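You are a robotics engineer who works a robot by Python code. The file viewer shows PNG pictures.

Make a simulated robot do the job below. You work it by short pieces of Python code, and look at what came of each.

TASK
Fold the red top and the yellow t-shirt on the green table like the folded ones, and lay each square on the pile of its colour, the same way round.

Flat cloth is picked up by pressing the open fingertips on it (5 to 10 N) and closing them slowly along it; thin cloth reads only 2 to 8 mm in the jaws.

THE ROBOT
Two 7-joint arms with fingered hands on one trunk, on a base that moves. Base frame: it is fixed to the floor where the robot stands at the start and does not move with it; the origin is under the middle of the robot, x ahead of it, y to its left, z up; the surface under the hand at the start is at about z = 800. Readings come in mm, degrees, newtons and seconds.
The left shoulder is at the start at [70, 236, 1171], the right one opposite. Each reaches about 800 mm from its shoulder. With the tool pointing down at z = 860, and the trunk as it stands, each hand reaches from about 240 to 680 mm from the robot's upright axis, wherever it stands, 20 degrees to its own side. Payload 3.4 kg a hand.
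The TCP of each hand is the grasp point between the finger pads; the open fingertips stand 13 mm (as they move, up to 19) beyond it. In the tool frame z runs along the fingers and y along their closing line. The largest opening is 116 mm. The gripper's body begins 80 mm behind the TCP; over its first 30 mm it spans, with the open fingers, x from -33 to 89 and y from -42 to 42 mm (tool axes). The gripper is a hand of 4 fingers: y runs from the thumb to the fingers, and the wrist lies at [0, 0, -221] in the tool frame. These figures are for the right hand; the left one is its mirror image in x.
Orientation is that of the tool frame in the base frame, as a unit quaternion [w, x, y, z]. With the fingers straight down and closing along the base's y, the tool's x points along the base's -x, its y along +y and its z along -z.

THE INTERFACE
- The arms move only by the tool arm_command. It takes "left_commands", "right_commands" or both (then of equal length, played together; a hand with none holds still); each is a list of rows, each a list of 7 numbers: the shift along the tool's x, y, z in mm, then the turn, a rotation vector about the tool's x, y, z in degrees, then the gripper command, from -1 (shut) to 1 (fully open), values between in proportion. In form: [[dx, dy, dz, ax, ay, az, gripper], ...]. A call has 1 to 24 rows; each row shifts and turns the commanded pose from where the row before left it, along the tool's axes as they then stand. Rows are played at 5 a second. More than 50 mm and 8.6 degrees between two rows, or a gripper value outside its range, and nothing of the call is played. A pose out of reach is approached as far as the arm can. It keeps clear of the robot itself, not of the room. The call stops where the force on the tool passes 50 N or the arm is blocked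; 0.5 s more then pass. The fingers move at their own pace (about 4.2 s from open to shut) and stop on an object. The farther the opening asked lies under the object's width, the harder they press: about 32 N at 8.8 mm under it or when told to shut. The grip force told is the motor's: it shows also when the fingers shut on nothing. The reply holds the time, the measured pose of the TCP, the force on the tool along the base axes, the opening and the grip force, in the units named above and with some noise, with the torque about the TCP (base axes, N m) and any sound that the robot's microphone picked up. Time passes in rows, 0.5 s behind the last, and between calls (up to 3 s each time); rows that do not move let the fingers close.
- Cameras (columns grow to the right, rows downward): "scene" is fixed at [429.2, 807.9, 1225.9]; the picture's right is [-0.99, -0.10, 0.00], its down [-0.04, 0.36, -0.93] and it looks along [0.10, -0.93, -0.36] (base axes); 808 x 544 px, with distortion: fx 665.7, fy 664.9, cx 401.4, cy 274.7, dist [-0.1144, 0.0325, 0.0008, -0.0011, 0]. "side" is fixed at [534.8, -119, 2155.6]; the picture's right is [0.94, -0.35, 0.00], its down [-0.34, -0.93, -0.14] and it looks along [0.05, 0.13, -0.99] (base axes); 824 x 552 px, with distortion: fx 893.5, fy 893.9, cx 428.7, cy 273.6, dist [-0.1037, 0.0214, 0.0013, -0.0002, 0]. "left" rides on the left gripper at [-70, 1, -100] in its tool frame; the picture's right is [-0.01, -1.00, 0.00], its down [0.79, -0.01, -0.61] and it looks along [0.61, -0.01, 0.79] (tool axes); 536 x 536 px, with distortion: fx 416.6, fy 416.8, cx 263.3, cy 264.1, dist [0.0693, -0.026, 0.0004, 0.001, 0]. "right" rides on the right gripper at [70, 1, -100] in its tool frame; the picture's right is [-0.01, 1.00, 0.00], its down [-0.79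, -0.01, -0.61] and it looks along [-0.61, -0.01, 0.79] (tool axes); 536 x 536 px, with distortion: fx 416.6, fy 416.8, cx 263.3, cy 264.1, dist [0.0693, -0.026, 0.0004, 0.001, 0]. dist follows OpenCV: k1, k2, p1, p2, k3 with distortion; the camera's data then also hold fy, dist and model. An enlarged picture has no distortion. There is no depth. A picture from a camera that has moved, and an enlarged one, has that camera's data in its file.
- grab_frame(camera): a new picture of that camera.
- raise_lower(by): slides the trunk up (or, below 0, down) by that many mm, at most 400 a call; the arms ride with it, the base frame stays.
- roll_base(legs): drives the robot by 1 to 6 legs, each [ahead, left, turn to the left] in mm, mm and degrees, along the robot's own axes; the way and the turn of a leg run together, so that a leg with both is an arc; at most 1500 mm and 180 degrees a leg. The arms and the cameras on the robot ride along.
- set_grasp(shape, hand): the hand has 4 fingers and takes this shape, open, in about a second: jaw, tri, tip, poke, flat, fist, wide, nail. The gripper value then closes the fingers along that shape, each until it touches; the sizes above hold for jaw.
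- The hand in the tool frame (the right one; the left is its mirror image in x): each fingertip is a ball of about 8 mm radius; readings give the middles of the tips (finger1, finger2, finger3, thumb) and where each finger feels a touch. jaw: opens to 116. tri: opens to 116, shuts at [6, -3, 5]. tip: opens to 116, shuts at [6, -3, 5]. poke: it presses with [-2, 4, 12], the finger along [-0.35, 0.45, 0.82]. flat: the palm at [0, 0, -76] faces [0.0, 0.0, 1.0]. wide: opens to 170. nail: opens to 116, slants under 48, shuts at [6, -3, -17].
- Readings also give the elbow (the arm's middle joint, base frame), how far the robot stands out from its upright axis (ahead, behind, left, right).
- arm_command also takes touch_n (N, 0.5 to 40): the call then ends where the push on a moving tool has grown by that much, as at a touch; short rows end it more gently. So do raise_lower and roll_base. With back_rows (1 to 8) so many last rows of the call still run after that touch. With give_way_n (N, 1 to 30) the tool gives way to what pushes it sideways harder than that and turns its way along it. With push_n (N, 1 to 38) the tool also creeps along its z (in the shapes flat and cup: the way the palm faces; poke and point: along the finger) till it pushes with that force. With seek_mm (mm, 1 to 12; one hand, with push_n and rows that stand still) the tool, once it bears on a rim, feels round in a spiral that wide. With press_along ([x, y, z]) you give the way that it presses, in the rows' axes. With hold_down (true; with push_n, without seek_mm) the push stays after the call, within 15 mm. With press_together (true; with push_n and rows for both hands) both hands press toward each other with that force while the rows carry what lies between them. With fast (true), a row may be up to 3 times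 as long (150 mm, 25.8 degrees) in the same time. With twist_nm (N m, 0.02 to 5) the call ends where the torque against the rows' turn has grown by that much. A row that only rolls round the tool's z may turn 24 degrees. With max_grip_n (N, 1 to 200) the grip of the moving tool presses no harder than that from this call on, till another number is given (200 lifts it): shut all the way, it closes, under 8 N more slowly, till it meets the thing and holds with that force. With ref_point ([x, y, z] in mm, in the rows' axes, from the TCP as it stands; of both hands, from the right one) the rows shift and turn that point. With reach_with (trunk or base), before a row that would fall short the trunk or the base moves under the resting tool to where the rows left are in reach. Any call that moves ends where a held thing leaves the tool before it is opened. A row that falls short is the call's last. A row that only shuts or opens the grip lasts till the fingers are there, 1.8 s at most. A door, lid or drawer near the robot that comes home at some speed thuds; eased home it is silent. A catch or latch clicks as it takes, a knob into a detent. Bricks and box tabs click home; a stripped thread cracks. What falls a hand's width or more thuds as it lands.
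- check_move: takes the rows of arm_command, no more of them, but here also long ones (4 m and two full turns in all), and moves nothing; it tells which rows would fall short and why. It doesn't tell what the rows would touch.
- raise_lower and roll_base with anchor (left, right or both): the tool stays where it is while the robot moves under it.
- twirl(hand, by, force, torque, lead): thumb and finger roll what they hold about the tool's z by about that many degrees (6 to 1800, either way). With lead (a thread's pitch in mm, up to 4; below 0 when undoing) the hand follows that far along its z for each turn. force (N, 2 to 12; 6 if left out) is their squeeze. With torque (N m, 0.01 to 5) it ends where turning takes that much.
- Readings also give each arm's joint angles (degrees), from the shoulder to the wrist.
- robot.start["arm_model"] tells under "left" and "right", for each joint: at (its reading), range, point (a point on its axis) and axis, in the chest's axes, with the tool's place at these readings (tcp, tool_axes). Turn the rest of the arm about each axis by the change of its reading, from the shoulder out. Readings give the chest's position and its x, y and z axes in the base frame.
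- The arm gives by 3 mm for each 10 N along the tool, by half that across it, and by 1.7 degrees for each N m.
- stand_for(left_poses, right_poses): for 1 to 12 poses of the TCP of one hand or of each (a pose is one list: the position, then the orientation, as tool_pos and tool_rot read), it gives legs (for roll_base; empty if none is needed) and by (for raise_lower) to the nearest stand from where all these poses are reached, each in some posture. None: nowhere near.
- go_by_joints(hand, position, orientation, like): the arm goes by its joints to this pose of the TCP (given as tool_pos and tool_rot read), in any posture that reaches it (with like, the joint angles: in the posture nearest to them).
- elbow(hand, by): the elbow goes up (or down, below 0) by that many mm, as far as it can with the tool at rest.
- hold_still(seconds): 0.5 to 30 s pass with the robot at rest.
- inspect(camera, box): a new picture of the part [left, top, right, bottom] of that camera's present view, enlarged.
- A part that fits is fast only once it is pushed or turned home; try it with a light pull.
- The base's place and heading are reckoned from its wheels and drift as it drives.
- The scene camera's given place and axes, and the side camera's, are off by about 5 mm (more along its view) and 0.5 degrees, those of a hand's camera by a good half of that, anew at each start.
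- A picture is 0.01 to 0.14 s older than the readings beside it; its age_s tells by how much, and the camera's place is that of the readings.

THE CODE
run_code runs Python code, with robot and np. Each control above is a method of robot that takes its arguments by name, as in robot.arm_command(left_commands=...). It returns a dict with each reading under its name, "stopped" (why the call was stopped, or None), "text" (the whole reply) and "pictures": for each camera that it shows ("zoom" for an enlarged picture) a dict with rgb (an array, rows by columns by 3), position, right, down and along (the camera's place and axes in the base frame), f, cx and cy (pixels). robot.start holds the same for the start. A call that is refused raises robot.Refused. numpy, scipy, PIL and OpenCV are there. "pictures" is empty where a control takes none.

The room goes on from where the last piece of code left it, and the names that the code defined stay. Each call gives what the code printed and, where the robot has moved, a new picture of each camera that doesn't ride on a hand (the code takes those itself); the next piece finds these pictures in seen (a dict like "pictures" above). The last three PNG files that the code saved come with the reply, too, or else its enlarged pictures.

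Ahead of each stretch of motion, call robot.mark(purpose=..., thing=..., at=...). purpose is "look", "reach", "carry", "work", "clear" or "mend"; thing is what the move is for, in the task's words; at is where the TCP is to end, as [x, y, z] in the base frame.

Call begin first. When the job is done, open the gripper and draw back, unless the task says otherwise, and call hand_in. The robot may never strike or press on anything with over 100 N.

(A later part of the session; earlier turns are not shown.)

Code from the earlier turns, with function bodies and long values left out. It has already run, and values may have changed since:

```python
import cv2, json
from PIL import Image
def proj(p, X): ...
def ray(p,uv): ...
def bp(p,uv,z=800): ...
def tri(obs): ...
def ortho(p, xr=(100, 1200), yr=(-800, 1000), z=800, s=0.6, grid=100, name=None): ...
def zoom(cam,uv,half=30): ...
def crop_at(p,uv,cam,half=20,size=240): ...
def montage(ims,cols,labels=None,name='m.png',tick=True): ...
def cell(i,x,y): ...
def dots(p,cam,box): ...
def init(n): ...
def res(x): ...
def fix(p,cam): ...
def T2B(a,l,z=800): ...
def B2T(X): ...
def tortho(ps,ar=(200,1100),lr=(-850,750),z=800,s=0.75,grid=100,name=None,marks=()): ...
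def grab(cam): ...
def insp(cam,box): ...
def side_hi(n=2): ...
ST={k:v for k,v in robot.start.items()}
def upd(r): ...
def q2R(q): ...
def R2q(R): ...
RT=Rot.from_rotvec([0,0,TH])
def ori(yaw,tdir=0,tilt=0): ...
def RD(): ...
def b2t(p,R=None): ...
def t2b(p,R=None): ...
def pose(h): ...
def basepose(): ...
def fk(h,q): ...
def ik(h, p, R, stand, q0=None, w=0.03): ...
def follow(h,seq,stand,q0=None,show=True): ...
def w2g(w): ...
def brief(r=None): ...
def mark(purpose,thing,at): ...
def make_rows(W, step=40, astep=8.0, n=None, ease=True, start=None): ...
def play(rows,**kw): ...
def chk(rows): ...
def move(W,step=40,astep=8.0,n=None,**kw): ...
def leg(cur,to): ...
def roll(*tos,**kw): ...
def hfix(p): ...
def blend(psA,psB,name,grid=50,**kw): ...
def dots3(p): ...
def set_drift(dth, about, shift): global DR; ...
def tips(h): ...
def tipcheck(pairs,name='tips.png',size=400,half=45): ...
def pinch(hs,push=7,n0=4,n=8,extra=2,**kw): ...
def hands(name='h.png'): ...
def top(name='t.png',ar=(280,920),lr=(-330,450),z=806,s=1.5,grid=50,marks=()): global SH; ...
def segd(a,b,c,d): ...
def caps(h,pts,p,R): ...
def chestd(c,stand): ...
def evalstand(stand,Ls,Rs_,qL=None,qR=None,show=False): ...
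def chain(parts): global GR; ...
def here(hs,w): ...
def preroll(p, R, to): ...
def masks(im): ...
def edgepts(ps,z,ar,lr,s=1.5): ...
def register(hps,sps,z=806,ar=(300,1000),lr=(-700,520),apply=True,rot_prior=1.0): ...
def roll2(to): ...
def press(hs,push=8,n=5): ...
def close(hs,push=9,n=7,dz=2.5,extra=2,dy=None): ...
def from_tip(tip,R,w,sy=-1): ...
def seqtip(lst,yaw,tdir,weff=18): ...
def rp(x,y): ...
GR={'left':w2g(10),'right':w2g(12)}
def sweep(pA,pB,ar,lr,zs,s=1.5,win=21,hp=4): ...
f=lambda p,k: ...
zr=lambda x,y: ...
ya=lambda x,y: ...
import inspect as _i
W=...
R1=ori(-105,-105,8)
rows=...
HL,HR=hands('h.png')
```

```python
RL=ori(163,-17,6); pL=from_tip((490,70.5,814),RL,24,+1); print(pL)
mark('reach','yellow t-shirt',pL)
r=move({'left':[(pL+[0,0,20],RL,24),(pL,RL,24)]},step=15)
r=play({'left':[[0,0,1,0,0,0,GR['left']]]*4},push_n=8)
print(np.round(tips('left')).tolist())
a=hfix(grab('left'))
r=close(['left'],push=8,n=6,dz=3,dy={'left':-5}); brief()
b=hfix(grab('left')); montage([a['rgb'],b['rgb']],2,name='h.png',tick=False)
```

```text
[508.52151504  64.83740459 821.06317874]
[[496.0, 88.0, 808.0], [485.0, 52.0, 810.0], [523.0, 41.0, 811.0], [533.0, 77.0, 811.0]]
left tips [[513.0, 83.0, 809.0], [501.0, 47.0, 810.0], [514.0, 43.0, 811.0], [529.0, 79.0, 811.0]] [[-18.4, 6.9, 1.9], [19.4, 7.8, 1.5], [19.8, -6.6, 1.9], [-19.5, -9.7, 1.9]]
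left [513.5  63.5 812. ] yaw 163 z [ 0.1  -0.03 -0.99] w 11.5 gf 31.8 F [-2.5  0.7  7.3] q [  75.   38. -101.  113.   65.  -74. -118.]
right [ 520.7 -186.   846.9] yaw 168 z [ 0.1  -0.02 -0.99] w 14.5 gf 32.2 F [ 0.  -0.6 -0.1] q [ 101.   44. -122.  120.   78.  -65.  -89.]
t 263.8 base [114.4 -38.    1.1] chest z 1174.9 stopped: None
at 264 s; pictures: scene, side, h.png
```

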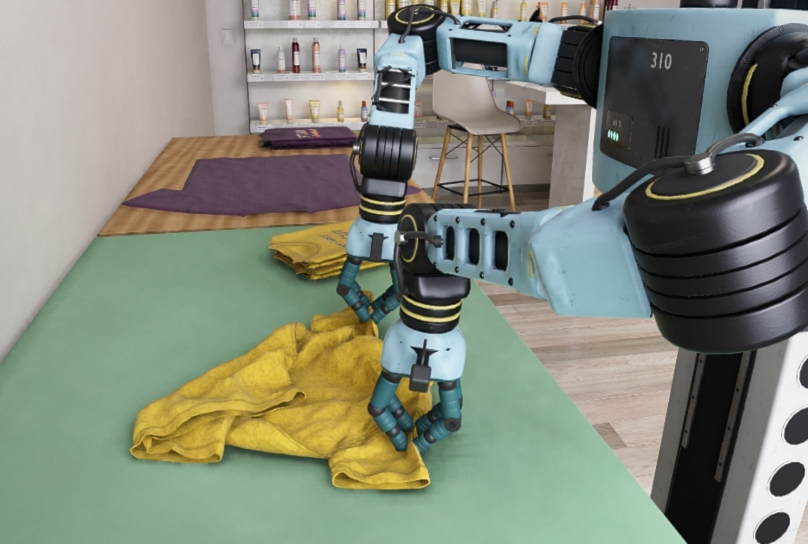

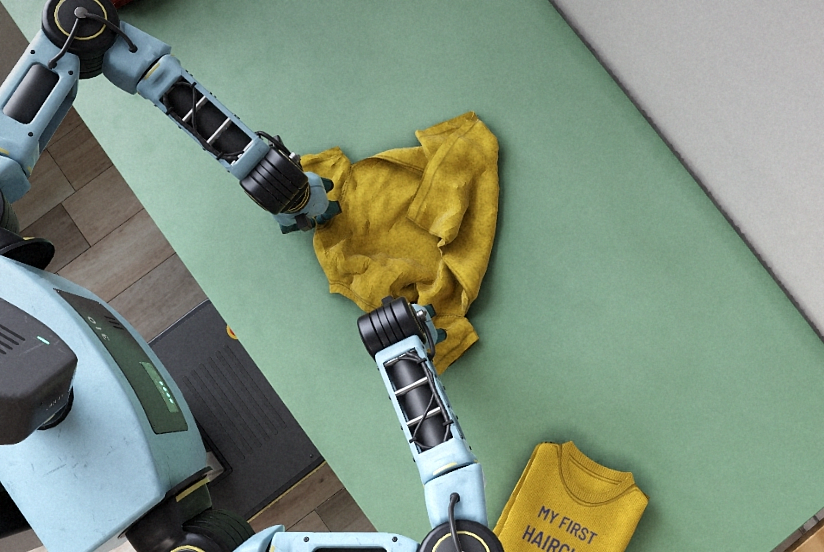

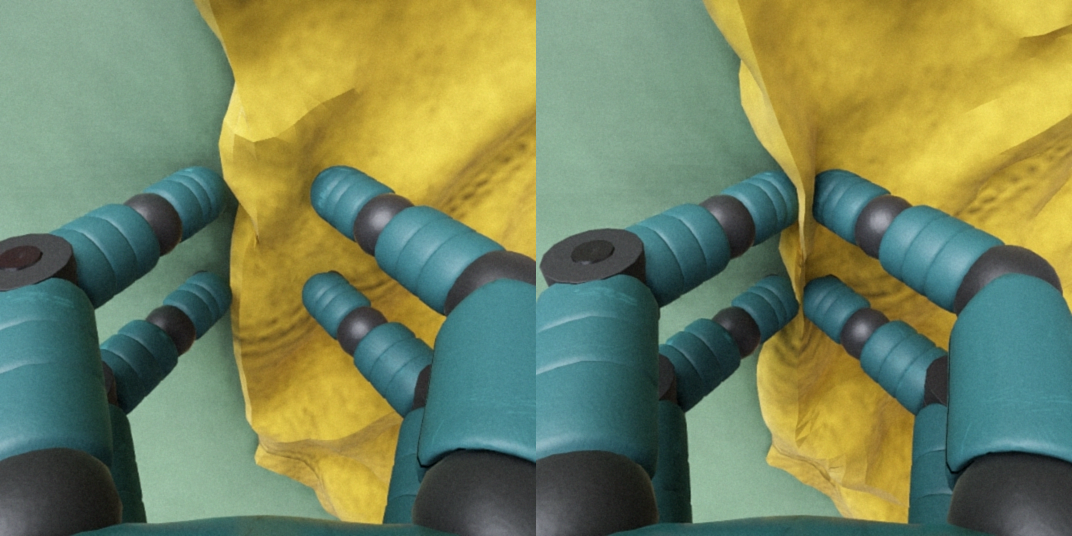

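```python
c=-35
def two(a,half,z,tilt,yw=0,c=-35): 
    return ((a,c+half,z),ori(180-yw,0,tilt),None),((a,c-half,z),ori(180+yw,0,tilt),None)
wp=[(((516,70,850),ori(166,-14,6),None),((522,-187,868),ori(170,-10,6),None)),two(560,145,980,14),two(680,156,1140,32),two(790,160,1240,44)]
W={'left':[w[0] for w in wp],'right':[w[1] for w in wp]}
rows,seq=make_rows(W,step=36)
print(evalstand((*basepose(),1175),seq['left'],seq['right'])); chk(rows)
```

```text
(np.float64(0.0), 156, 136, 67, 124)
15 rows; every row is in reach
left fingertips at the last pose, as now bent (base frame): [[702.0, 379.0, 1230.0], [713.0, 343.0, 1229.0], [723.0, 346.0, 1240.0], [712.0, 383.0, 1241.0]]
right fingertips at the last pose, as now bent (base frame): [[810.0, 39.0, 1234.0], [798.0, 75.0, 1233.0], [808.0, 78.0, 1244.0], [821.0, 43.0, 1245.0]]
at 264 s; pictures: scene, side
```

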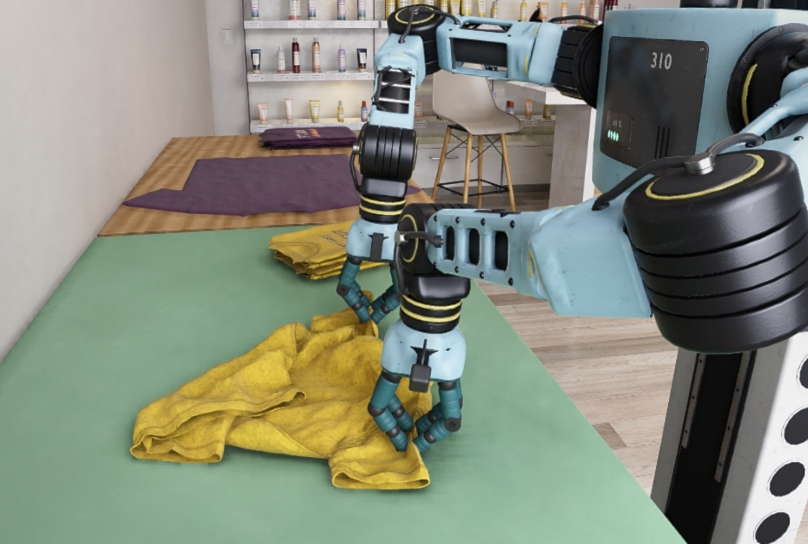

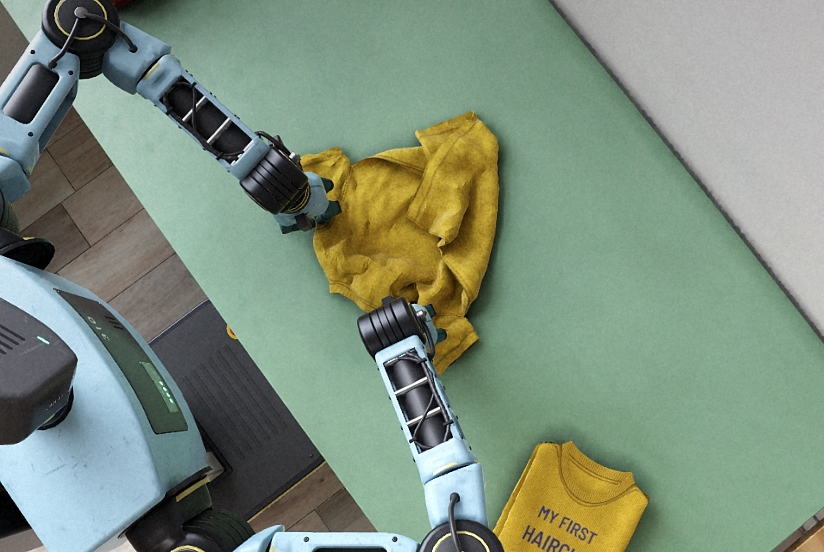

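```python
mark('work','yellow t-shirt',(790,-195,1240))
r=play(rows); brief()
HL,HR=hands('h.png')
z=insp('scene',[0,0,520,460]); Image.fromarray(z['rgb']).save('z1.png')
```

```text
left [ 792.5  123.7 1237.3] yaw 179 z [ 0.69  0.   -0.72] w 11.5 gf 32.1 F [-2.3  1.4 -0.3] q [ 110.   25.  -79.   66.   71.  -81. -140.]
right [ 791.5 -194.6 1239.8] yaw -180 z [ 0.69  0.   -0.72] w 14.5 gf 32.0 F [-1.6 -3.8 -2.6] q [ 125.   28. -103.   70.   88.  -72. -137.]
t 267.4 base [114.4 -38.    1.1] chest z 1174.4 stopped: None
at 268 s; pictures: scene, side, h.png, z1.png
```

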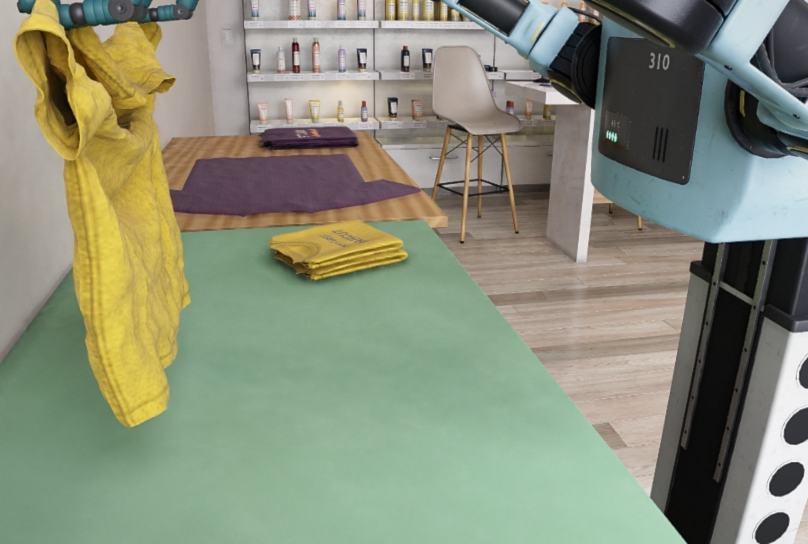

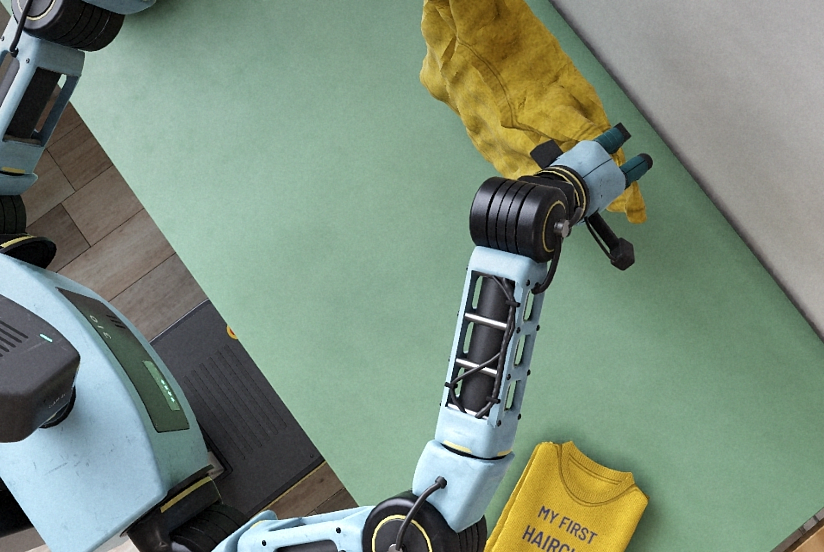

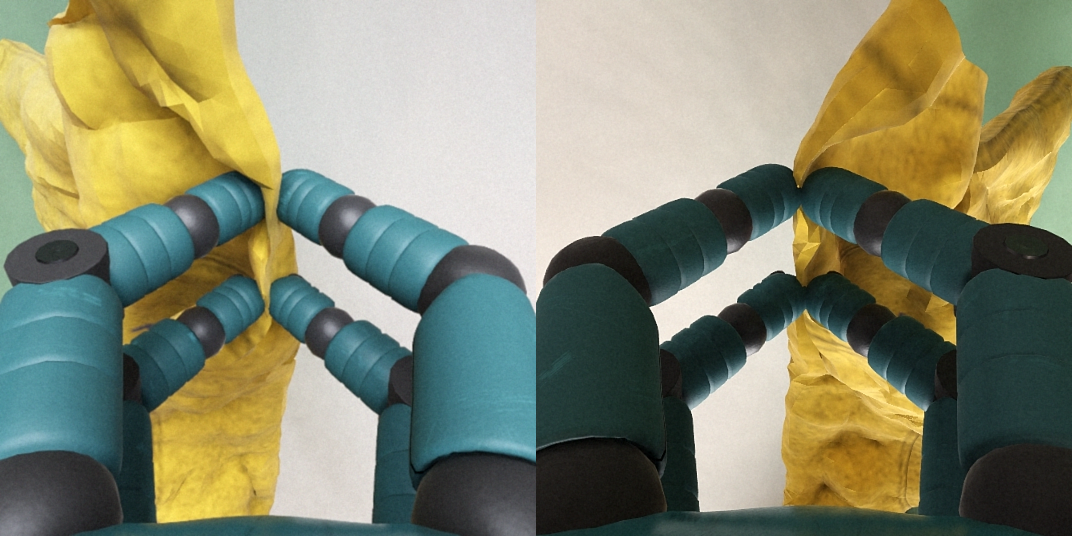

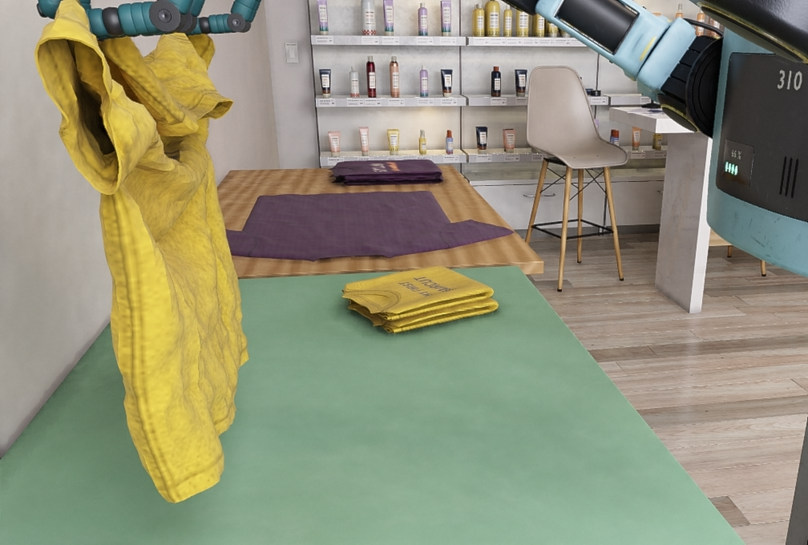

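```python
sc=fix(grab('scene'),'scene'); sd=fix(grab('side'),'side')
for P in [(790,125,830),(790,-200,830),(790,-200,860),(790,-35,830),(740,-35,1170)]:
    print(P,np.round(proj(sc,RT.apply(P))),np.round(proj(sd,RT.apply(P))))
z1=insp('scene',[0,0,260,220]); z2=insp('scene',[40,220,260,440]); z3=insp('side',[400,0,680,240])
a=hfix(insp('left',[0,0,320,536])); b=hfix(insp('right',[220,0,536,536]))
montage([cv2.resize(z['rgb'],(808,545)) for z in (z1,z2,z3)],2,name='z1.png',tick=False)
```

```text
(790, 125, 830) [120. 479.] [429.  73.]
(790, -200, 830) [167. 328.] [558. 238.]
(790, -200, 860) [165. 308.] [561. 234.]
(790, -35, 830) [147. 390.] [492. 153.]
(740, -35, 1170) [161.  78.] [480.  98.]
at 271 s; pictures: z1.png
```

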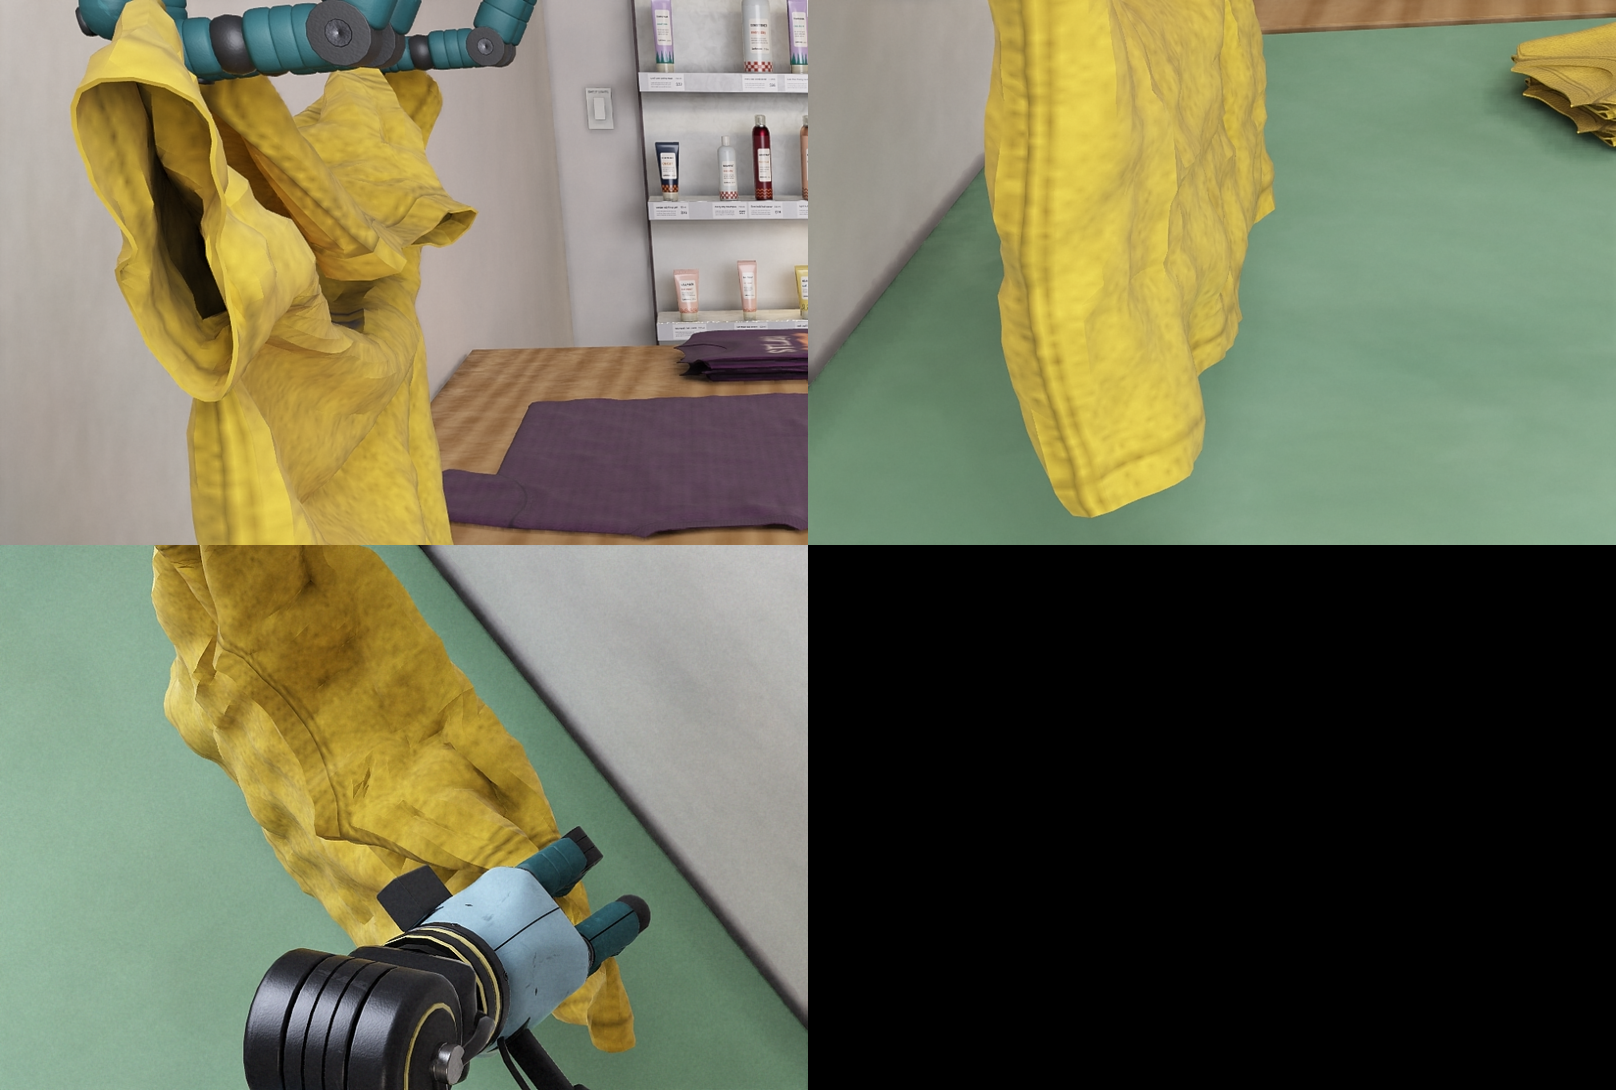

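```python
wp=[two(800,168,1190,44),two(780,171,1140,42),two(690,172,1060,39),two(585,172,960,30),two(490,172,893,18),two(450,172,880,12)]
W={'left':[w[0] for w in wp],'right':[w[1] for w in wp]}
rows,seq=make_rows(W,step=32)
print(evalstand((*basepose(),1175),seq['left'],seq['right']))
mark('work','yellow t-shirt',(450,-207,880))
r=play(rows); brief()
top('t.png',(340,900),(-330,260),803,1.7,50)
HL,HR=hands('h.png')
```

```text
(np.float64(6.9), 226, 77, 67, 141)
left [450.4 134.4 877.9] yaw -180 z [ 0.21  0.   -0.98] w 11.5 gf 31.9 F [-0.6 -0.3  0.2] q [ 79.  60. -99. 141.  60. -81. -96.]
right [ 452.6 -205.4  877.4] yaw 180 z [ 0.22  0.   -0.98] w 14.5 gf 32.4 F [-0.3 -1.3 -0.4] q [ 106.   58. -126.  143.   64.  -69.  -89.]
t 274.9 base [114.5 -38.    1.1] chest z 1175.4 stopped: None
at 275 s; pictures: scene, side, t.png, h.png
```

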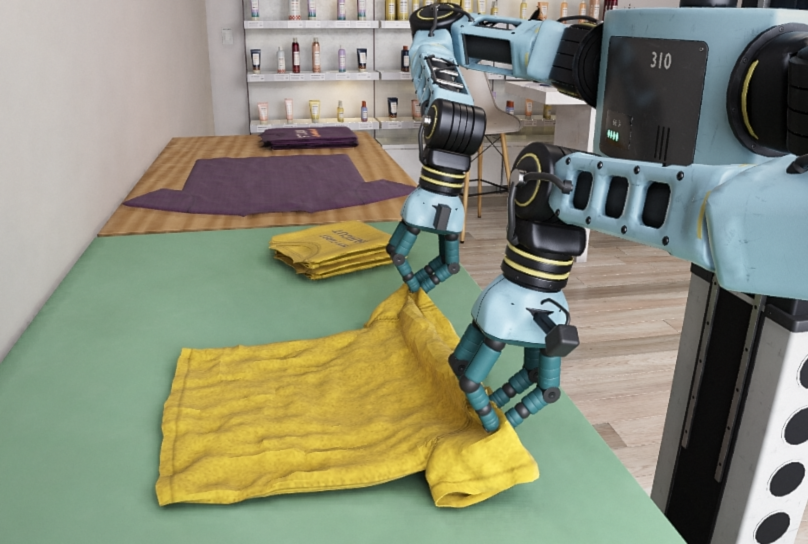

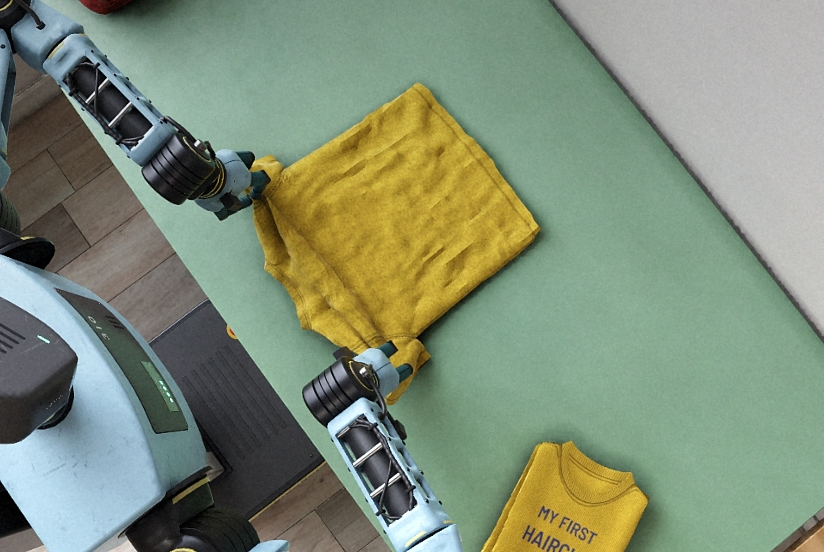

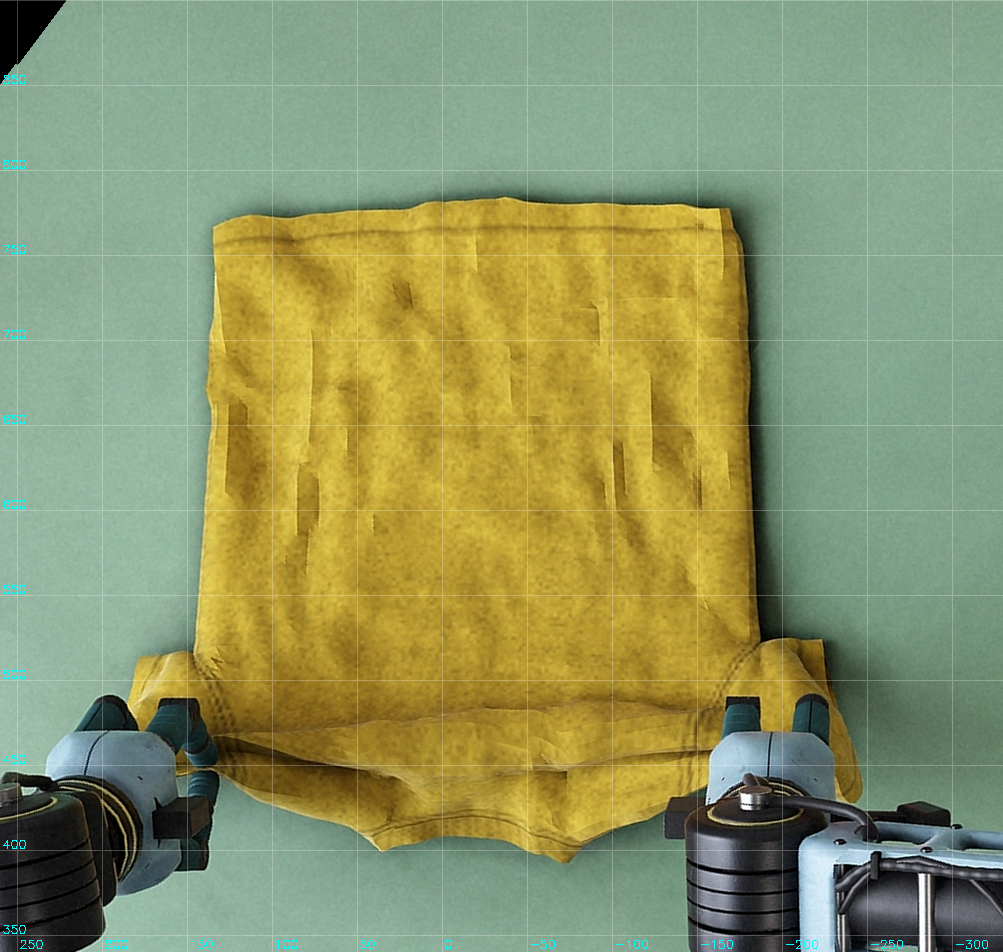

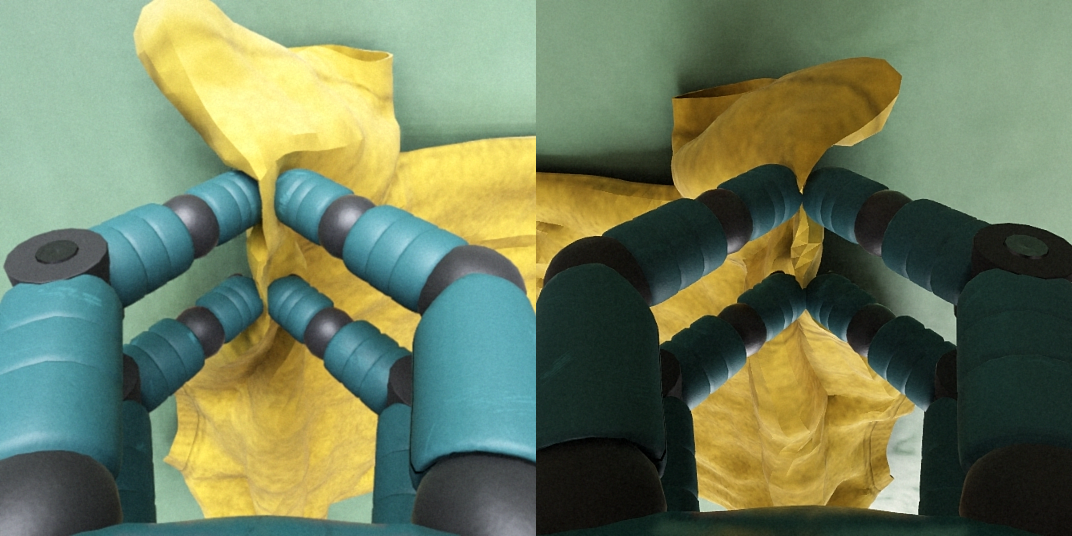

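```python
def twow(a,half,z,tilt,w): 
    l,r_=two(a,half,z,tilt); return (l[0],l[1],w),(r_[0],r_[1],w)
def WW(wp): return {'left':[w[0] for w in wp],'right':[w[1] for w in wp]}
rows=chain([(WW([two(430,172,850,3),two(416,171,824,-5)]),dict(step=18))])
mark('work','yellow t-shirt',(416,-206,824))
r=play(rows); brief()
top('t.png',(340,900),(-330,260),803,1.7,50)
HL,HR=hands('h.png')
```

```text
left [416.1 135.6 824.5] yaw 180 z [-0.08 -0.   -1.  ] w 11.4 gf 32.4 F [ 0.2 -0.6  0. ] q [  74.   56. -101.  131.   71.  -79. -104.]
right [ 415.2 -205.8  824.6] yaw 180 z [-0.09 -0.   -1.  ] w 14.4 gf 32.0 F [0.2 0.2 1.2] q [  95.   54. -124.  133.   77.  -67.  -99.]
t 276.7 base [114.5 -38.    1.1] chest z 1175.6 stopped: None
at 278 s; pictures: scene, side, t.png, h.png
```

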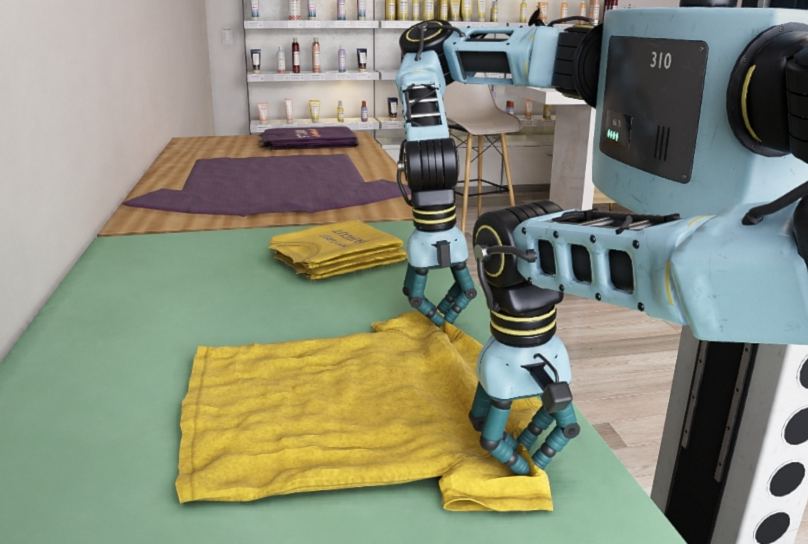

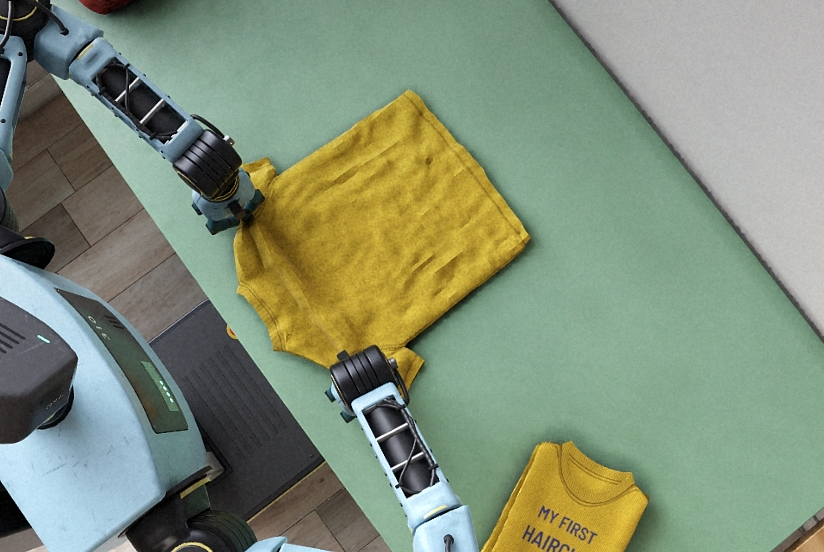

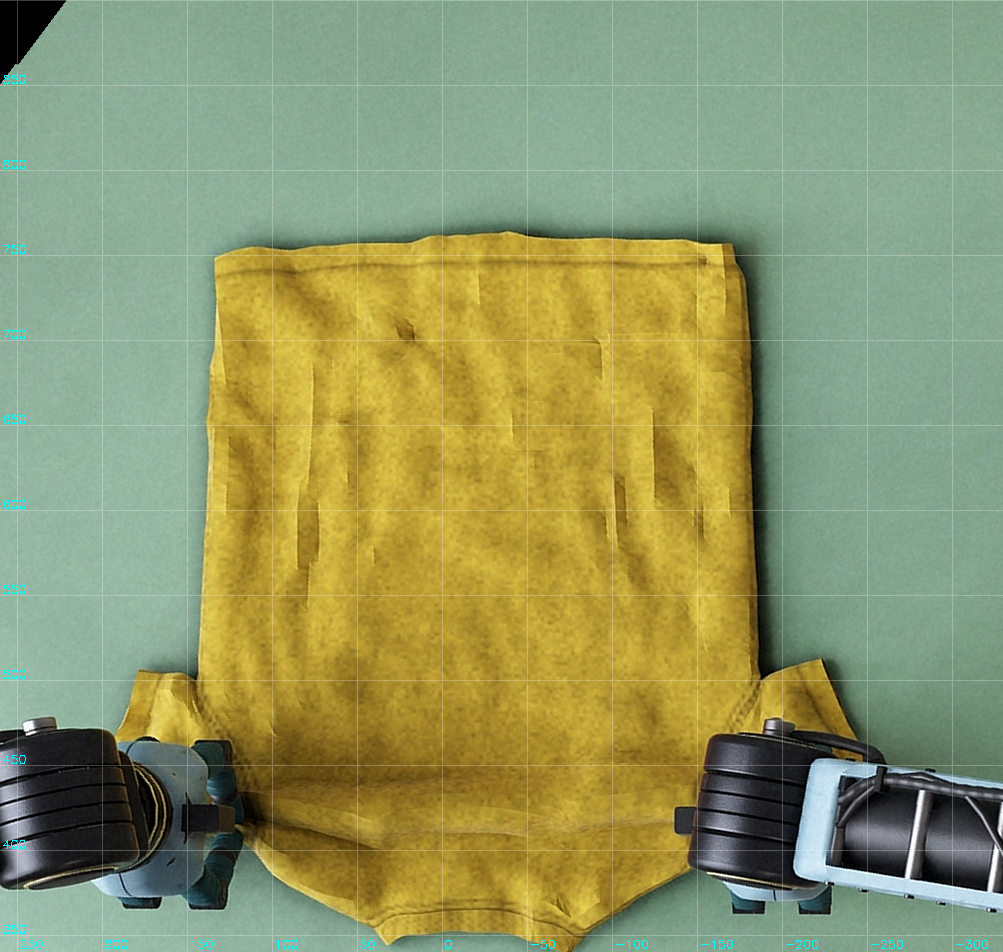

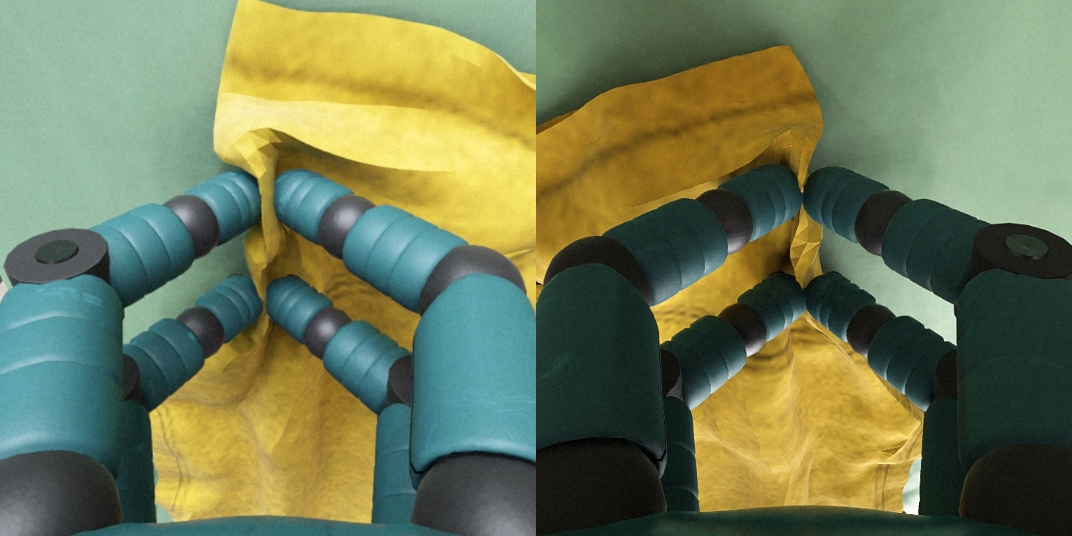

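```python
c=-21
def foldseq(sgn):
    # sgn=-1 right flap (moves to +l), +1 left flap
    f=c+sgn*87; far=[];near=[]
    for u in np.linspace(0,1,6):
        th=np.pi*u; tl=6*(1-u)-26*u; td=90*(-sgn)
        far.append(((722,f+sgn*62*np.cos(th),818+50*np.sin(th)),ori(-90,td,tl)))
        near.append(((462,f+sgn*118*np.cos(th),818+85*np.sin(th)),ori(90,td,tl)))
    return far,near
qL=[75,20,-90,70,75,-75,-30]; qR=[95,45,-110,115,75,-75,-20]
for hd in (-10,-20,-30):
  for a0 in (160,180):
    for l0 in (-20,40,100):
        st=(a0,l0,hd,1175)
        print(st,evalstand(st,*foldseq(-1),qL,qR),evalstand(st,*foldseq(1),qL,qR))
```

```text
(160, -20, -10, 1175) (np.float64(23.7), 55, 34, 15, 131) (np.float64(56.8), 67, 10, 40, 121)
(160, 40, -10, 1175) (np.float64(52.4), 66, 44, 16, 132) (np.float64(18.4), 58, 20, 13, 127)
(160, 100, -10, 1175) (np.float64(84.1), 55, 53, 15, 134) (np.float64(35.5), 67, 30, 17, 131)
(180, -20, -10, 1175) (np.float64(14.7), 66, 14, 21, 135) (np.float64(55.2), 66, -10, 51, 125)
(180, 40, -10, 1175) (np.float64(44.3), 79, 24, 25, 137) (np.float64(16.7), 60, 0, 15, 131)
(180, 100, -10, 1175) (np.float64(76.8), 81, 35, 26, 138) (np.float64(27.0), 77, 11, 20, 135)
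(160, -20, -20, 1175) (np.float64(23.7), 69, 25, 28, 121) (np.float64(85.2), 71, 2, 64, 112)
(160, 40, -20, 1175) (np.float64(65.2), -18, 39, 5, 123) (np.float64(47.8), 74, 2, 46, 118)
(160, 100, -20, 1175) (np.float64(51.6), -2, 55, 5, 124) (np.float64(10.5), 81, 17, 11, 121)
(180, -20, -20, 1175) (np.float64(20.9), 69, 10, 42, 126) (np.float64(82.1), 64, -15, 70, 117)
(180, 40, -20, 1175) (np.float64(13.7), 94, 23, 13, 127) (np.float64(44.6), 68, -17, 54, 122)
(180, 100, -20, 1175) (np.float64(43.8), 107, 40, 16, 128) (np.float64(7.0), 80, 3, 21, 126)
(160, -20, -30, 1175) (np.float64(50.0), 80, -6, 58, 111) (np.float64(108.9), 71, -49, 80, 104)
(160, 40, -30, 1175) (np.float64(15.7), 88, 16, 30, 112) (np.float64(73.8), 76, -25, 67, 108)
(160, 100, -30, 1175) (np.float64(74.9), 2, 38, 5, 114) (np.float64(38.4), 78, -2, 48, 111)
(180, -20, -30, 1175) (np.float64(45.5), 72, -18, 65, 116) (np.float64(103.8), 61, -48, 85, 110)
(180, 40, -30, 1175) (np.float64(11.8), 87, 0, 42, 117) (np.float64(68.9), 67, -42, 73, 113)
(180, 100, -30, 1175) (np.float64(15.8), 113, 21, 11, 119) (np.float64(33.4), 69, -19, 56, 116)
at 278 s; pictures: none, as the robot has not moved
```

```python
def ori2(yaw,tl_l,tl_a):
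    # fingers lean by tl_l toward +l and tl_a toward +a
    v=np.array([tl_a,tl_l],float); return ori(yaw,np.degrees(np.arctan2(v[1],v[0])),np.linalg.norm(v))
def foldseq(sgn,afar=714):
    f=c+sgn*87; far=[];near=[]
    for u in np.linspace(0,1,6):
        th=np.pi*u; tl=6*(1-u)-26*u
        far.append(((afar,f+sgn*62*np.cos(th),818+50*np.sin(th)),ori2(-90,-sgn*tl,2+6*u)))
        near.append(((462,f+sgn*118*np.cos(th),818+85*np.sin(th)),ori2(90,-sgn*tl,0)))
    return far,near
import itertools
for sgn in (-1,1):
    res=[]
    for hd,a0,l0 in itertools.product((-12,-18,-24),(160,175,190),(-50,-25,0,25) if sgn<0 else (60,85,110,135)):
        st=(a0,l0,hd,1175); e=evalstand(st,*foldseq(sgn),qL,qR); res.append((float(e[0]),st,e[1:]))
    res.sort(key=lambda x:x[0]); print(sgn); [print(x) for x in res[:12]]
```

```text
-1
(1.5, (190, 25, -18, 1175), (84, 14, 17, 131))
(1.6, (190, -25, -12, 1175), (69, 3, 32, 135))
(2.4, (175, -25, -12, 1175), (61, 17, 19, 132))
(3.0, (190, 0, -18, 1175), (83, 8, 39, 130))
(4.0, (190, 25, -24, 1175), (92, 3, 44, 125))
(4.3, (175, 0, -18, 1175), (78, 22, 28, 127))
(5.8, (175, 25, -24, 1175), (92, 15, 36, 122))
(6.0, (160, 0, -18, 1175), (73, 31, 12, 124))
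(7.4, (190, 0, -12, 1175), (71, 8, 24, 136))
(7.6, (175, 25, -18, 1175), (78, 27, 15, 128))
(8.1, (160, 25, -24, 1175), (88, 28, 24, 118))
(8.3, (160, -25, -12, 1175), (55, 32, 17, 128))
1
(0.0, (190, 85, -12, 1175), (76, -3, 35, 134))
(0.0, (190, 110, -18, 1175), (82, -1, 40, 130))
(0.1, (175, 110, -18, 1175), (82, 13, 31, 127))
(0.1, (175, 135, -24, 1175), (87, 13, 37, 121))
(0.1, (190, 135, -24, 1175), (87, 4, 44, 125))
(0.6, (175, 85, -12, 1175), (75, 11, 22, 131))
(0.7, (160, 135, -24, 1175), (88, 19, 27, 118))
(1.2, (160, 110, -18, 1175), (81, 21, 14, 123))
(1.7, (190, 135, -18, 1175), (94, 7, 21, 130))
(6.7, (160, 85, -12, 1175), (67, 25, 20, 128))
(7.2, (175, 135, -18, 1175), (93, 17, 19, 127))
(7.4, (190, 110, -12, 1175), (87, 2, 27, 135))
at 278 s; pictures: none, as the robot has not moved
```

```python
zs=insp('scene',[255,205,420,295]); zd=insp('side',[470,425,660,552])
print(zs['rgb'].shape,zd['rgb'].shape)
montage([cv2.resize(zs['rgb'],None,fx=1.5,fy=1.5,interpolation=cv2.INTER_CUBIC)],1,name='z1.png')
montage([cv2.resize(zd['rgb'],None,fx=1.5,fy=1.5,interpolation=cv2.INTER_CUBIC)],1,name='z2.png')
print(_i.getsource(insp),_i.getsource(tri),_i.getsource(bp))
```

```text
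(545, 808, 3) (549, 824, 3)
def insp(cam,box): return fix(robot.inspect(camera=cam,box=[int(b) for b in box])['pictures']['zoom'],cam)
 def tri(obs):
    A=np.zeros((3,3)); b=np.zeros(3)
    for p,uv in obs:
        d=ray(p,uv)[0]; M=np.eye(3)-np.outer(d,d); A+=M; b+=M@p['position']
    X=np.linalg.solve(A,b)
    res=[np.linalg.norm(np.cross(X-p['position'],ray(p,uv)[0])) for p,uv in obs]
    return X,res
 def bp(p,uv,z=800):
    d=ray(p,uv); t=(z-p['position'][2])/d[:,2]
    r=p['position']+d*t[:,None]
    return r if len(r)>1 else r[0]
at 279 s; pictures: z1.png, z2.png
```

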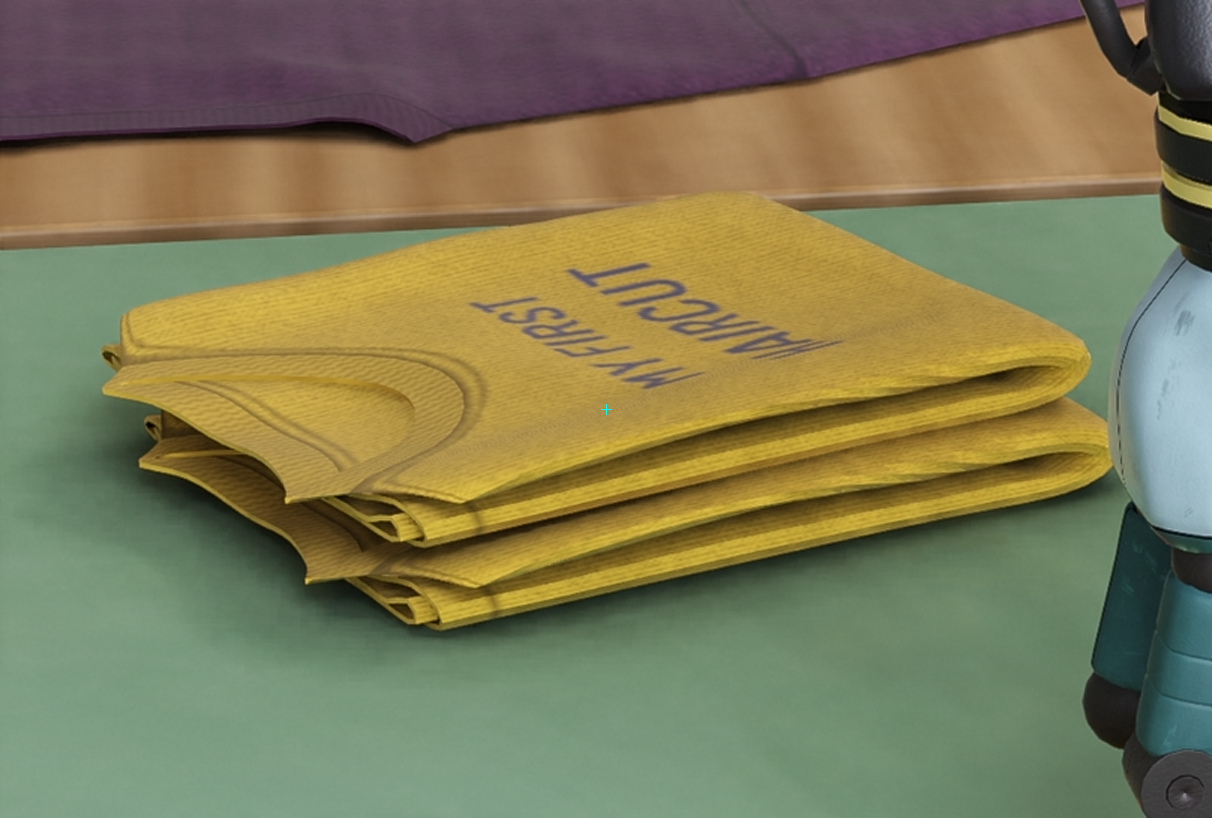

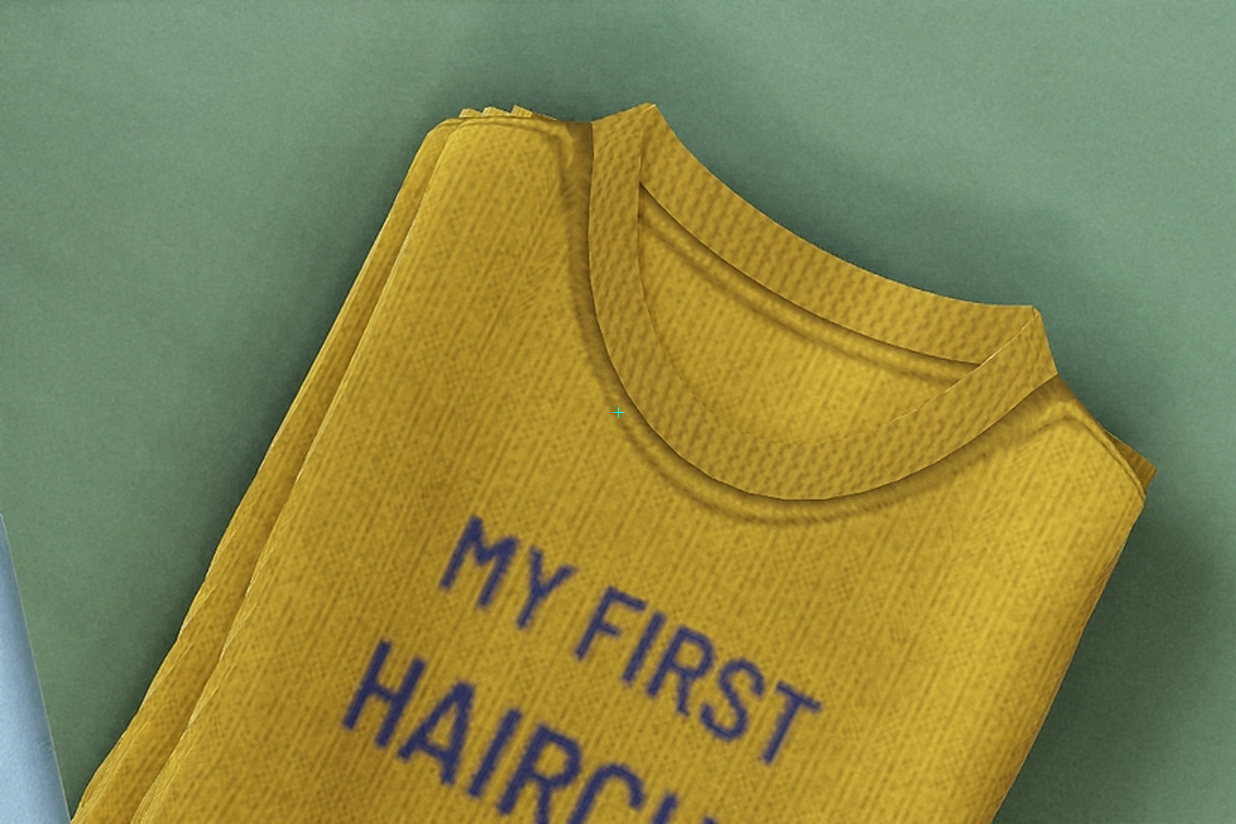

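```python
def T2(us,ud):
    X,res=tri([(zs,np.array(us)/1.5),(zd,np.array(ud)/1.5)]); return np.round(RT.inv().apply(X),1),np.round(res,1)
print('neck L',T2((286,502),(652,103)))
print('neck R',T2((104,392),(1034,306)))
print('shoulder L',T2((466,502),(462,120)))
print('shoulder R',T2((122,318),(1145,492)))
print('M top',T2((645,388),(476,518)))
print('T top right',T2((472,305),(821,706)))
print('H bottom',T2((835,342),(346,724)))
print('collar low',T2((466,395),(770,495)))
for nm,uv,z in [('near-left top',(1088,352),846),('near-left mid',(1088,362),838),('near-right top',(750,194),848),('near-left low',(1112,455),810),('hem left low',(440,630),801),('hem left top',(425,546),824)]:
    print(nm,np.round(RT.inv().apply(bp(zs,np.array(uv)/1.5,z))))
for uv,z in [((462,120),835),((135,820),842),((1145,492),835),((995,820),842),((430,132),815),((75,818),818)]:
    print(uv,np.round(RT.inv().apply(bp(zd,np.array(uv)/1.5,z))))
```

```text
neck L (array([ 615.9, -448.8,  828.8]), array([2.3, 2.3]))
neck R (array([ 658.1, -538.3,  828.7]), array([2.3, 2.3]))
shoulder L (array([ 576.4, -424.5,  835.3]), array([0.9, 0.9]))
shoulder R (array([ 652.4, -585.4,  833. ]), array([3., 3.]))
M top (array([ 525.4, -497.1,  836.5]), array([2.6, 2.6]))
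T top right (array([ 562.6, -577.7,  834.6]), array([2.5, 2.5]))
H bottom (array([ 474.4, -514.8,  840.2]), array([3.4, 3.4]))
collar low (array([ 575.3, -534.9,  825.2]), array([5.3, 5.3]))
near-left top [ 419. -480.  846.]
near-left mid [ 416. -496.  838.]
near-right top [ 486. -625.  848.]
near-left low [ 408. -504.  810.]
hem left low [ 584. -432.  801.]
hem left top [ 587. -427.  824.]
(462, 120) [ 575. -424.  835.]
(135, 820) [ 420. -502.  842.]
(1145, 492) [ 649. -585.  835.]
(995, 820) [ 576. -619.  842.]
(430, 132) [ 569. -424.  815.]
(75, 818) [ 408. -498.  818.]
at 279 s; pictures: none, as the robot has not moved
```

```python
PILE=dict(c=(543,-536.6),ang=25.3,w=178,L=206,z=838)
stR=(172,-8,-18)
pl,Rl=preroll((712,-170,915),ori2(-90,5,3),stR); pr,Rr=preroll((465,-240,915),ori2(105,5,0),stR)
print(pl,pr)
rows=chain([(WW([twow(402,171,821,-6,32)]),dict(n=5,ease=False)),
            ({'left':[((400,136,850),ori(180,0,-4),32),((500,90,915),ori(-140,0,0),30),(pl,Rl,28)],
              'right':[((400,-206,850),ori(180,0,-4),32),((425,-195,905),ori(155,0,0),30),(pr,Rr,28)]},dict(step=42))])
chk(rows)
mark('clear','yellow t-shirt',pr)
r=play(rows); brief()
top('t.png',(310,830),(-330,260),803,1.7,50)
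HL,HR=hands('h.png')
```

```text
[677.77228127 -14.40642901 915.        ] [ 467.28152223 -161.38479598  915.        ]
20 rows; every row is in reach
left fingertips at the last pose, as now bent (base frame): [[634.0, 180.0, 910.0], [665.0, 202.0, 912.0], [656.0, 213.0, 913.0], [625.0, 191.0, 911.0]]
right fingertips at the last pose, as now bent (base frame): [[473.0, -21.0, 914.0], [496.0, 9.0, 915.0], [507.0, 1.0, 914.0], [485.0, -30.0, 912.0]]
left [678.7 -14.3 913.5] yaw -71 z [ 0.02  0.1  -0.99] w 28.1 gf 0.1 F [-0.6 -0.1 -0.2] q [ 84.  -1. -88.  49.  80. -92. -22.]
right [ 467.  -161.9  914.6] yaw 124 z [-0.02  0.08 -1.  ] w 28.9 gf 0.1 F [-0.7 -0.6  0.4] q [ 103.   51. -112.  130.   91.  -72.  -46.]
t 284.4 base [114.4 -38.    1.1] chest z 1176.1 stopped: None
at 284 s; pictures: scene, side, t.png, h.png
```

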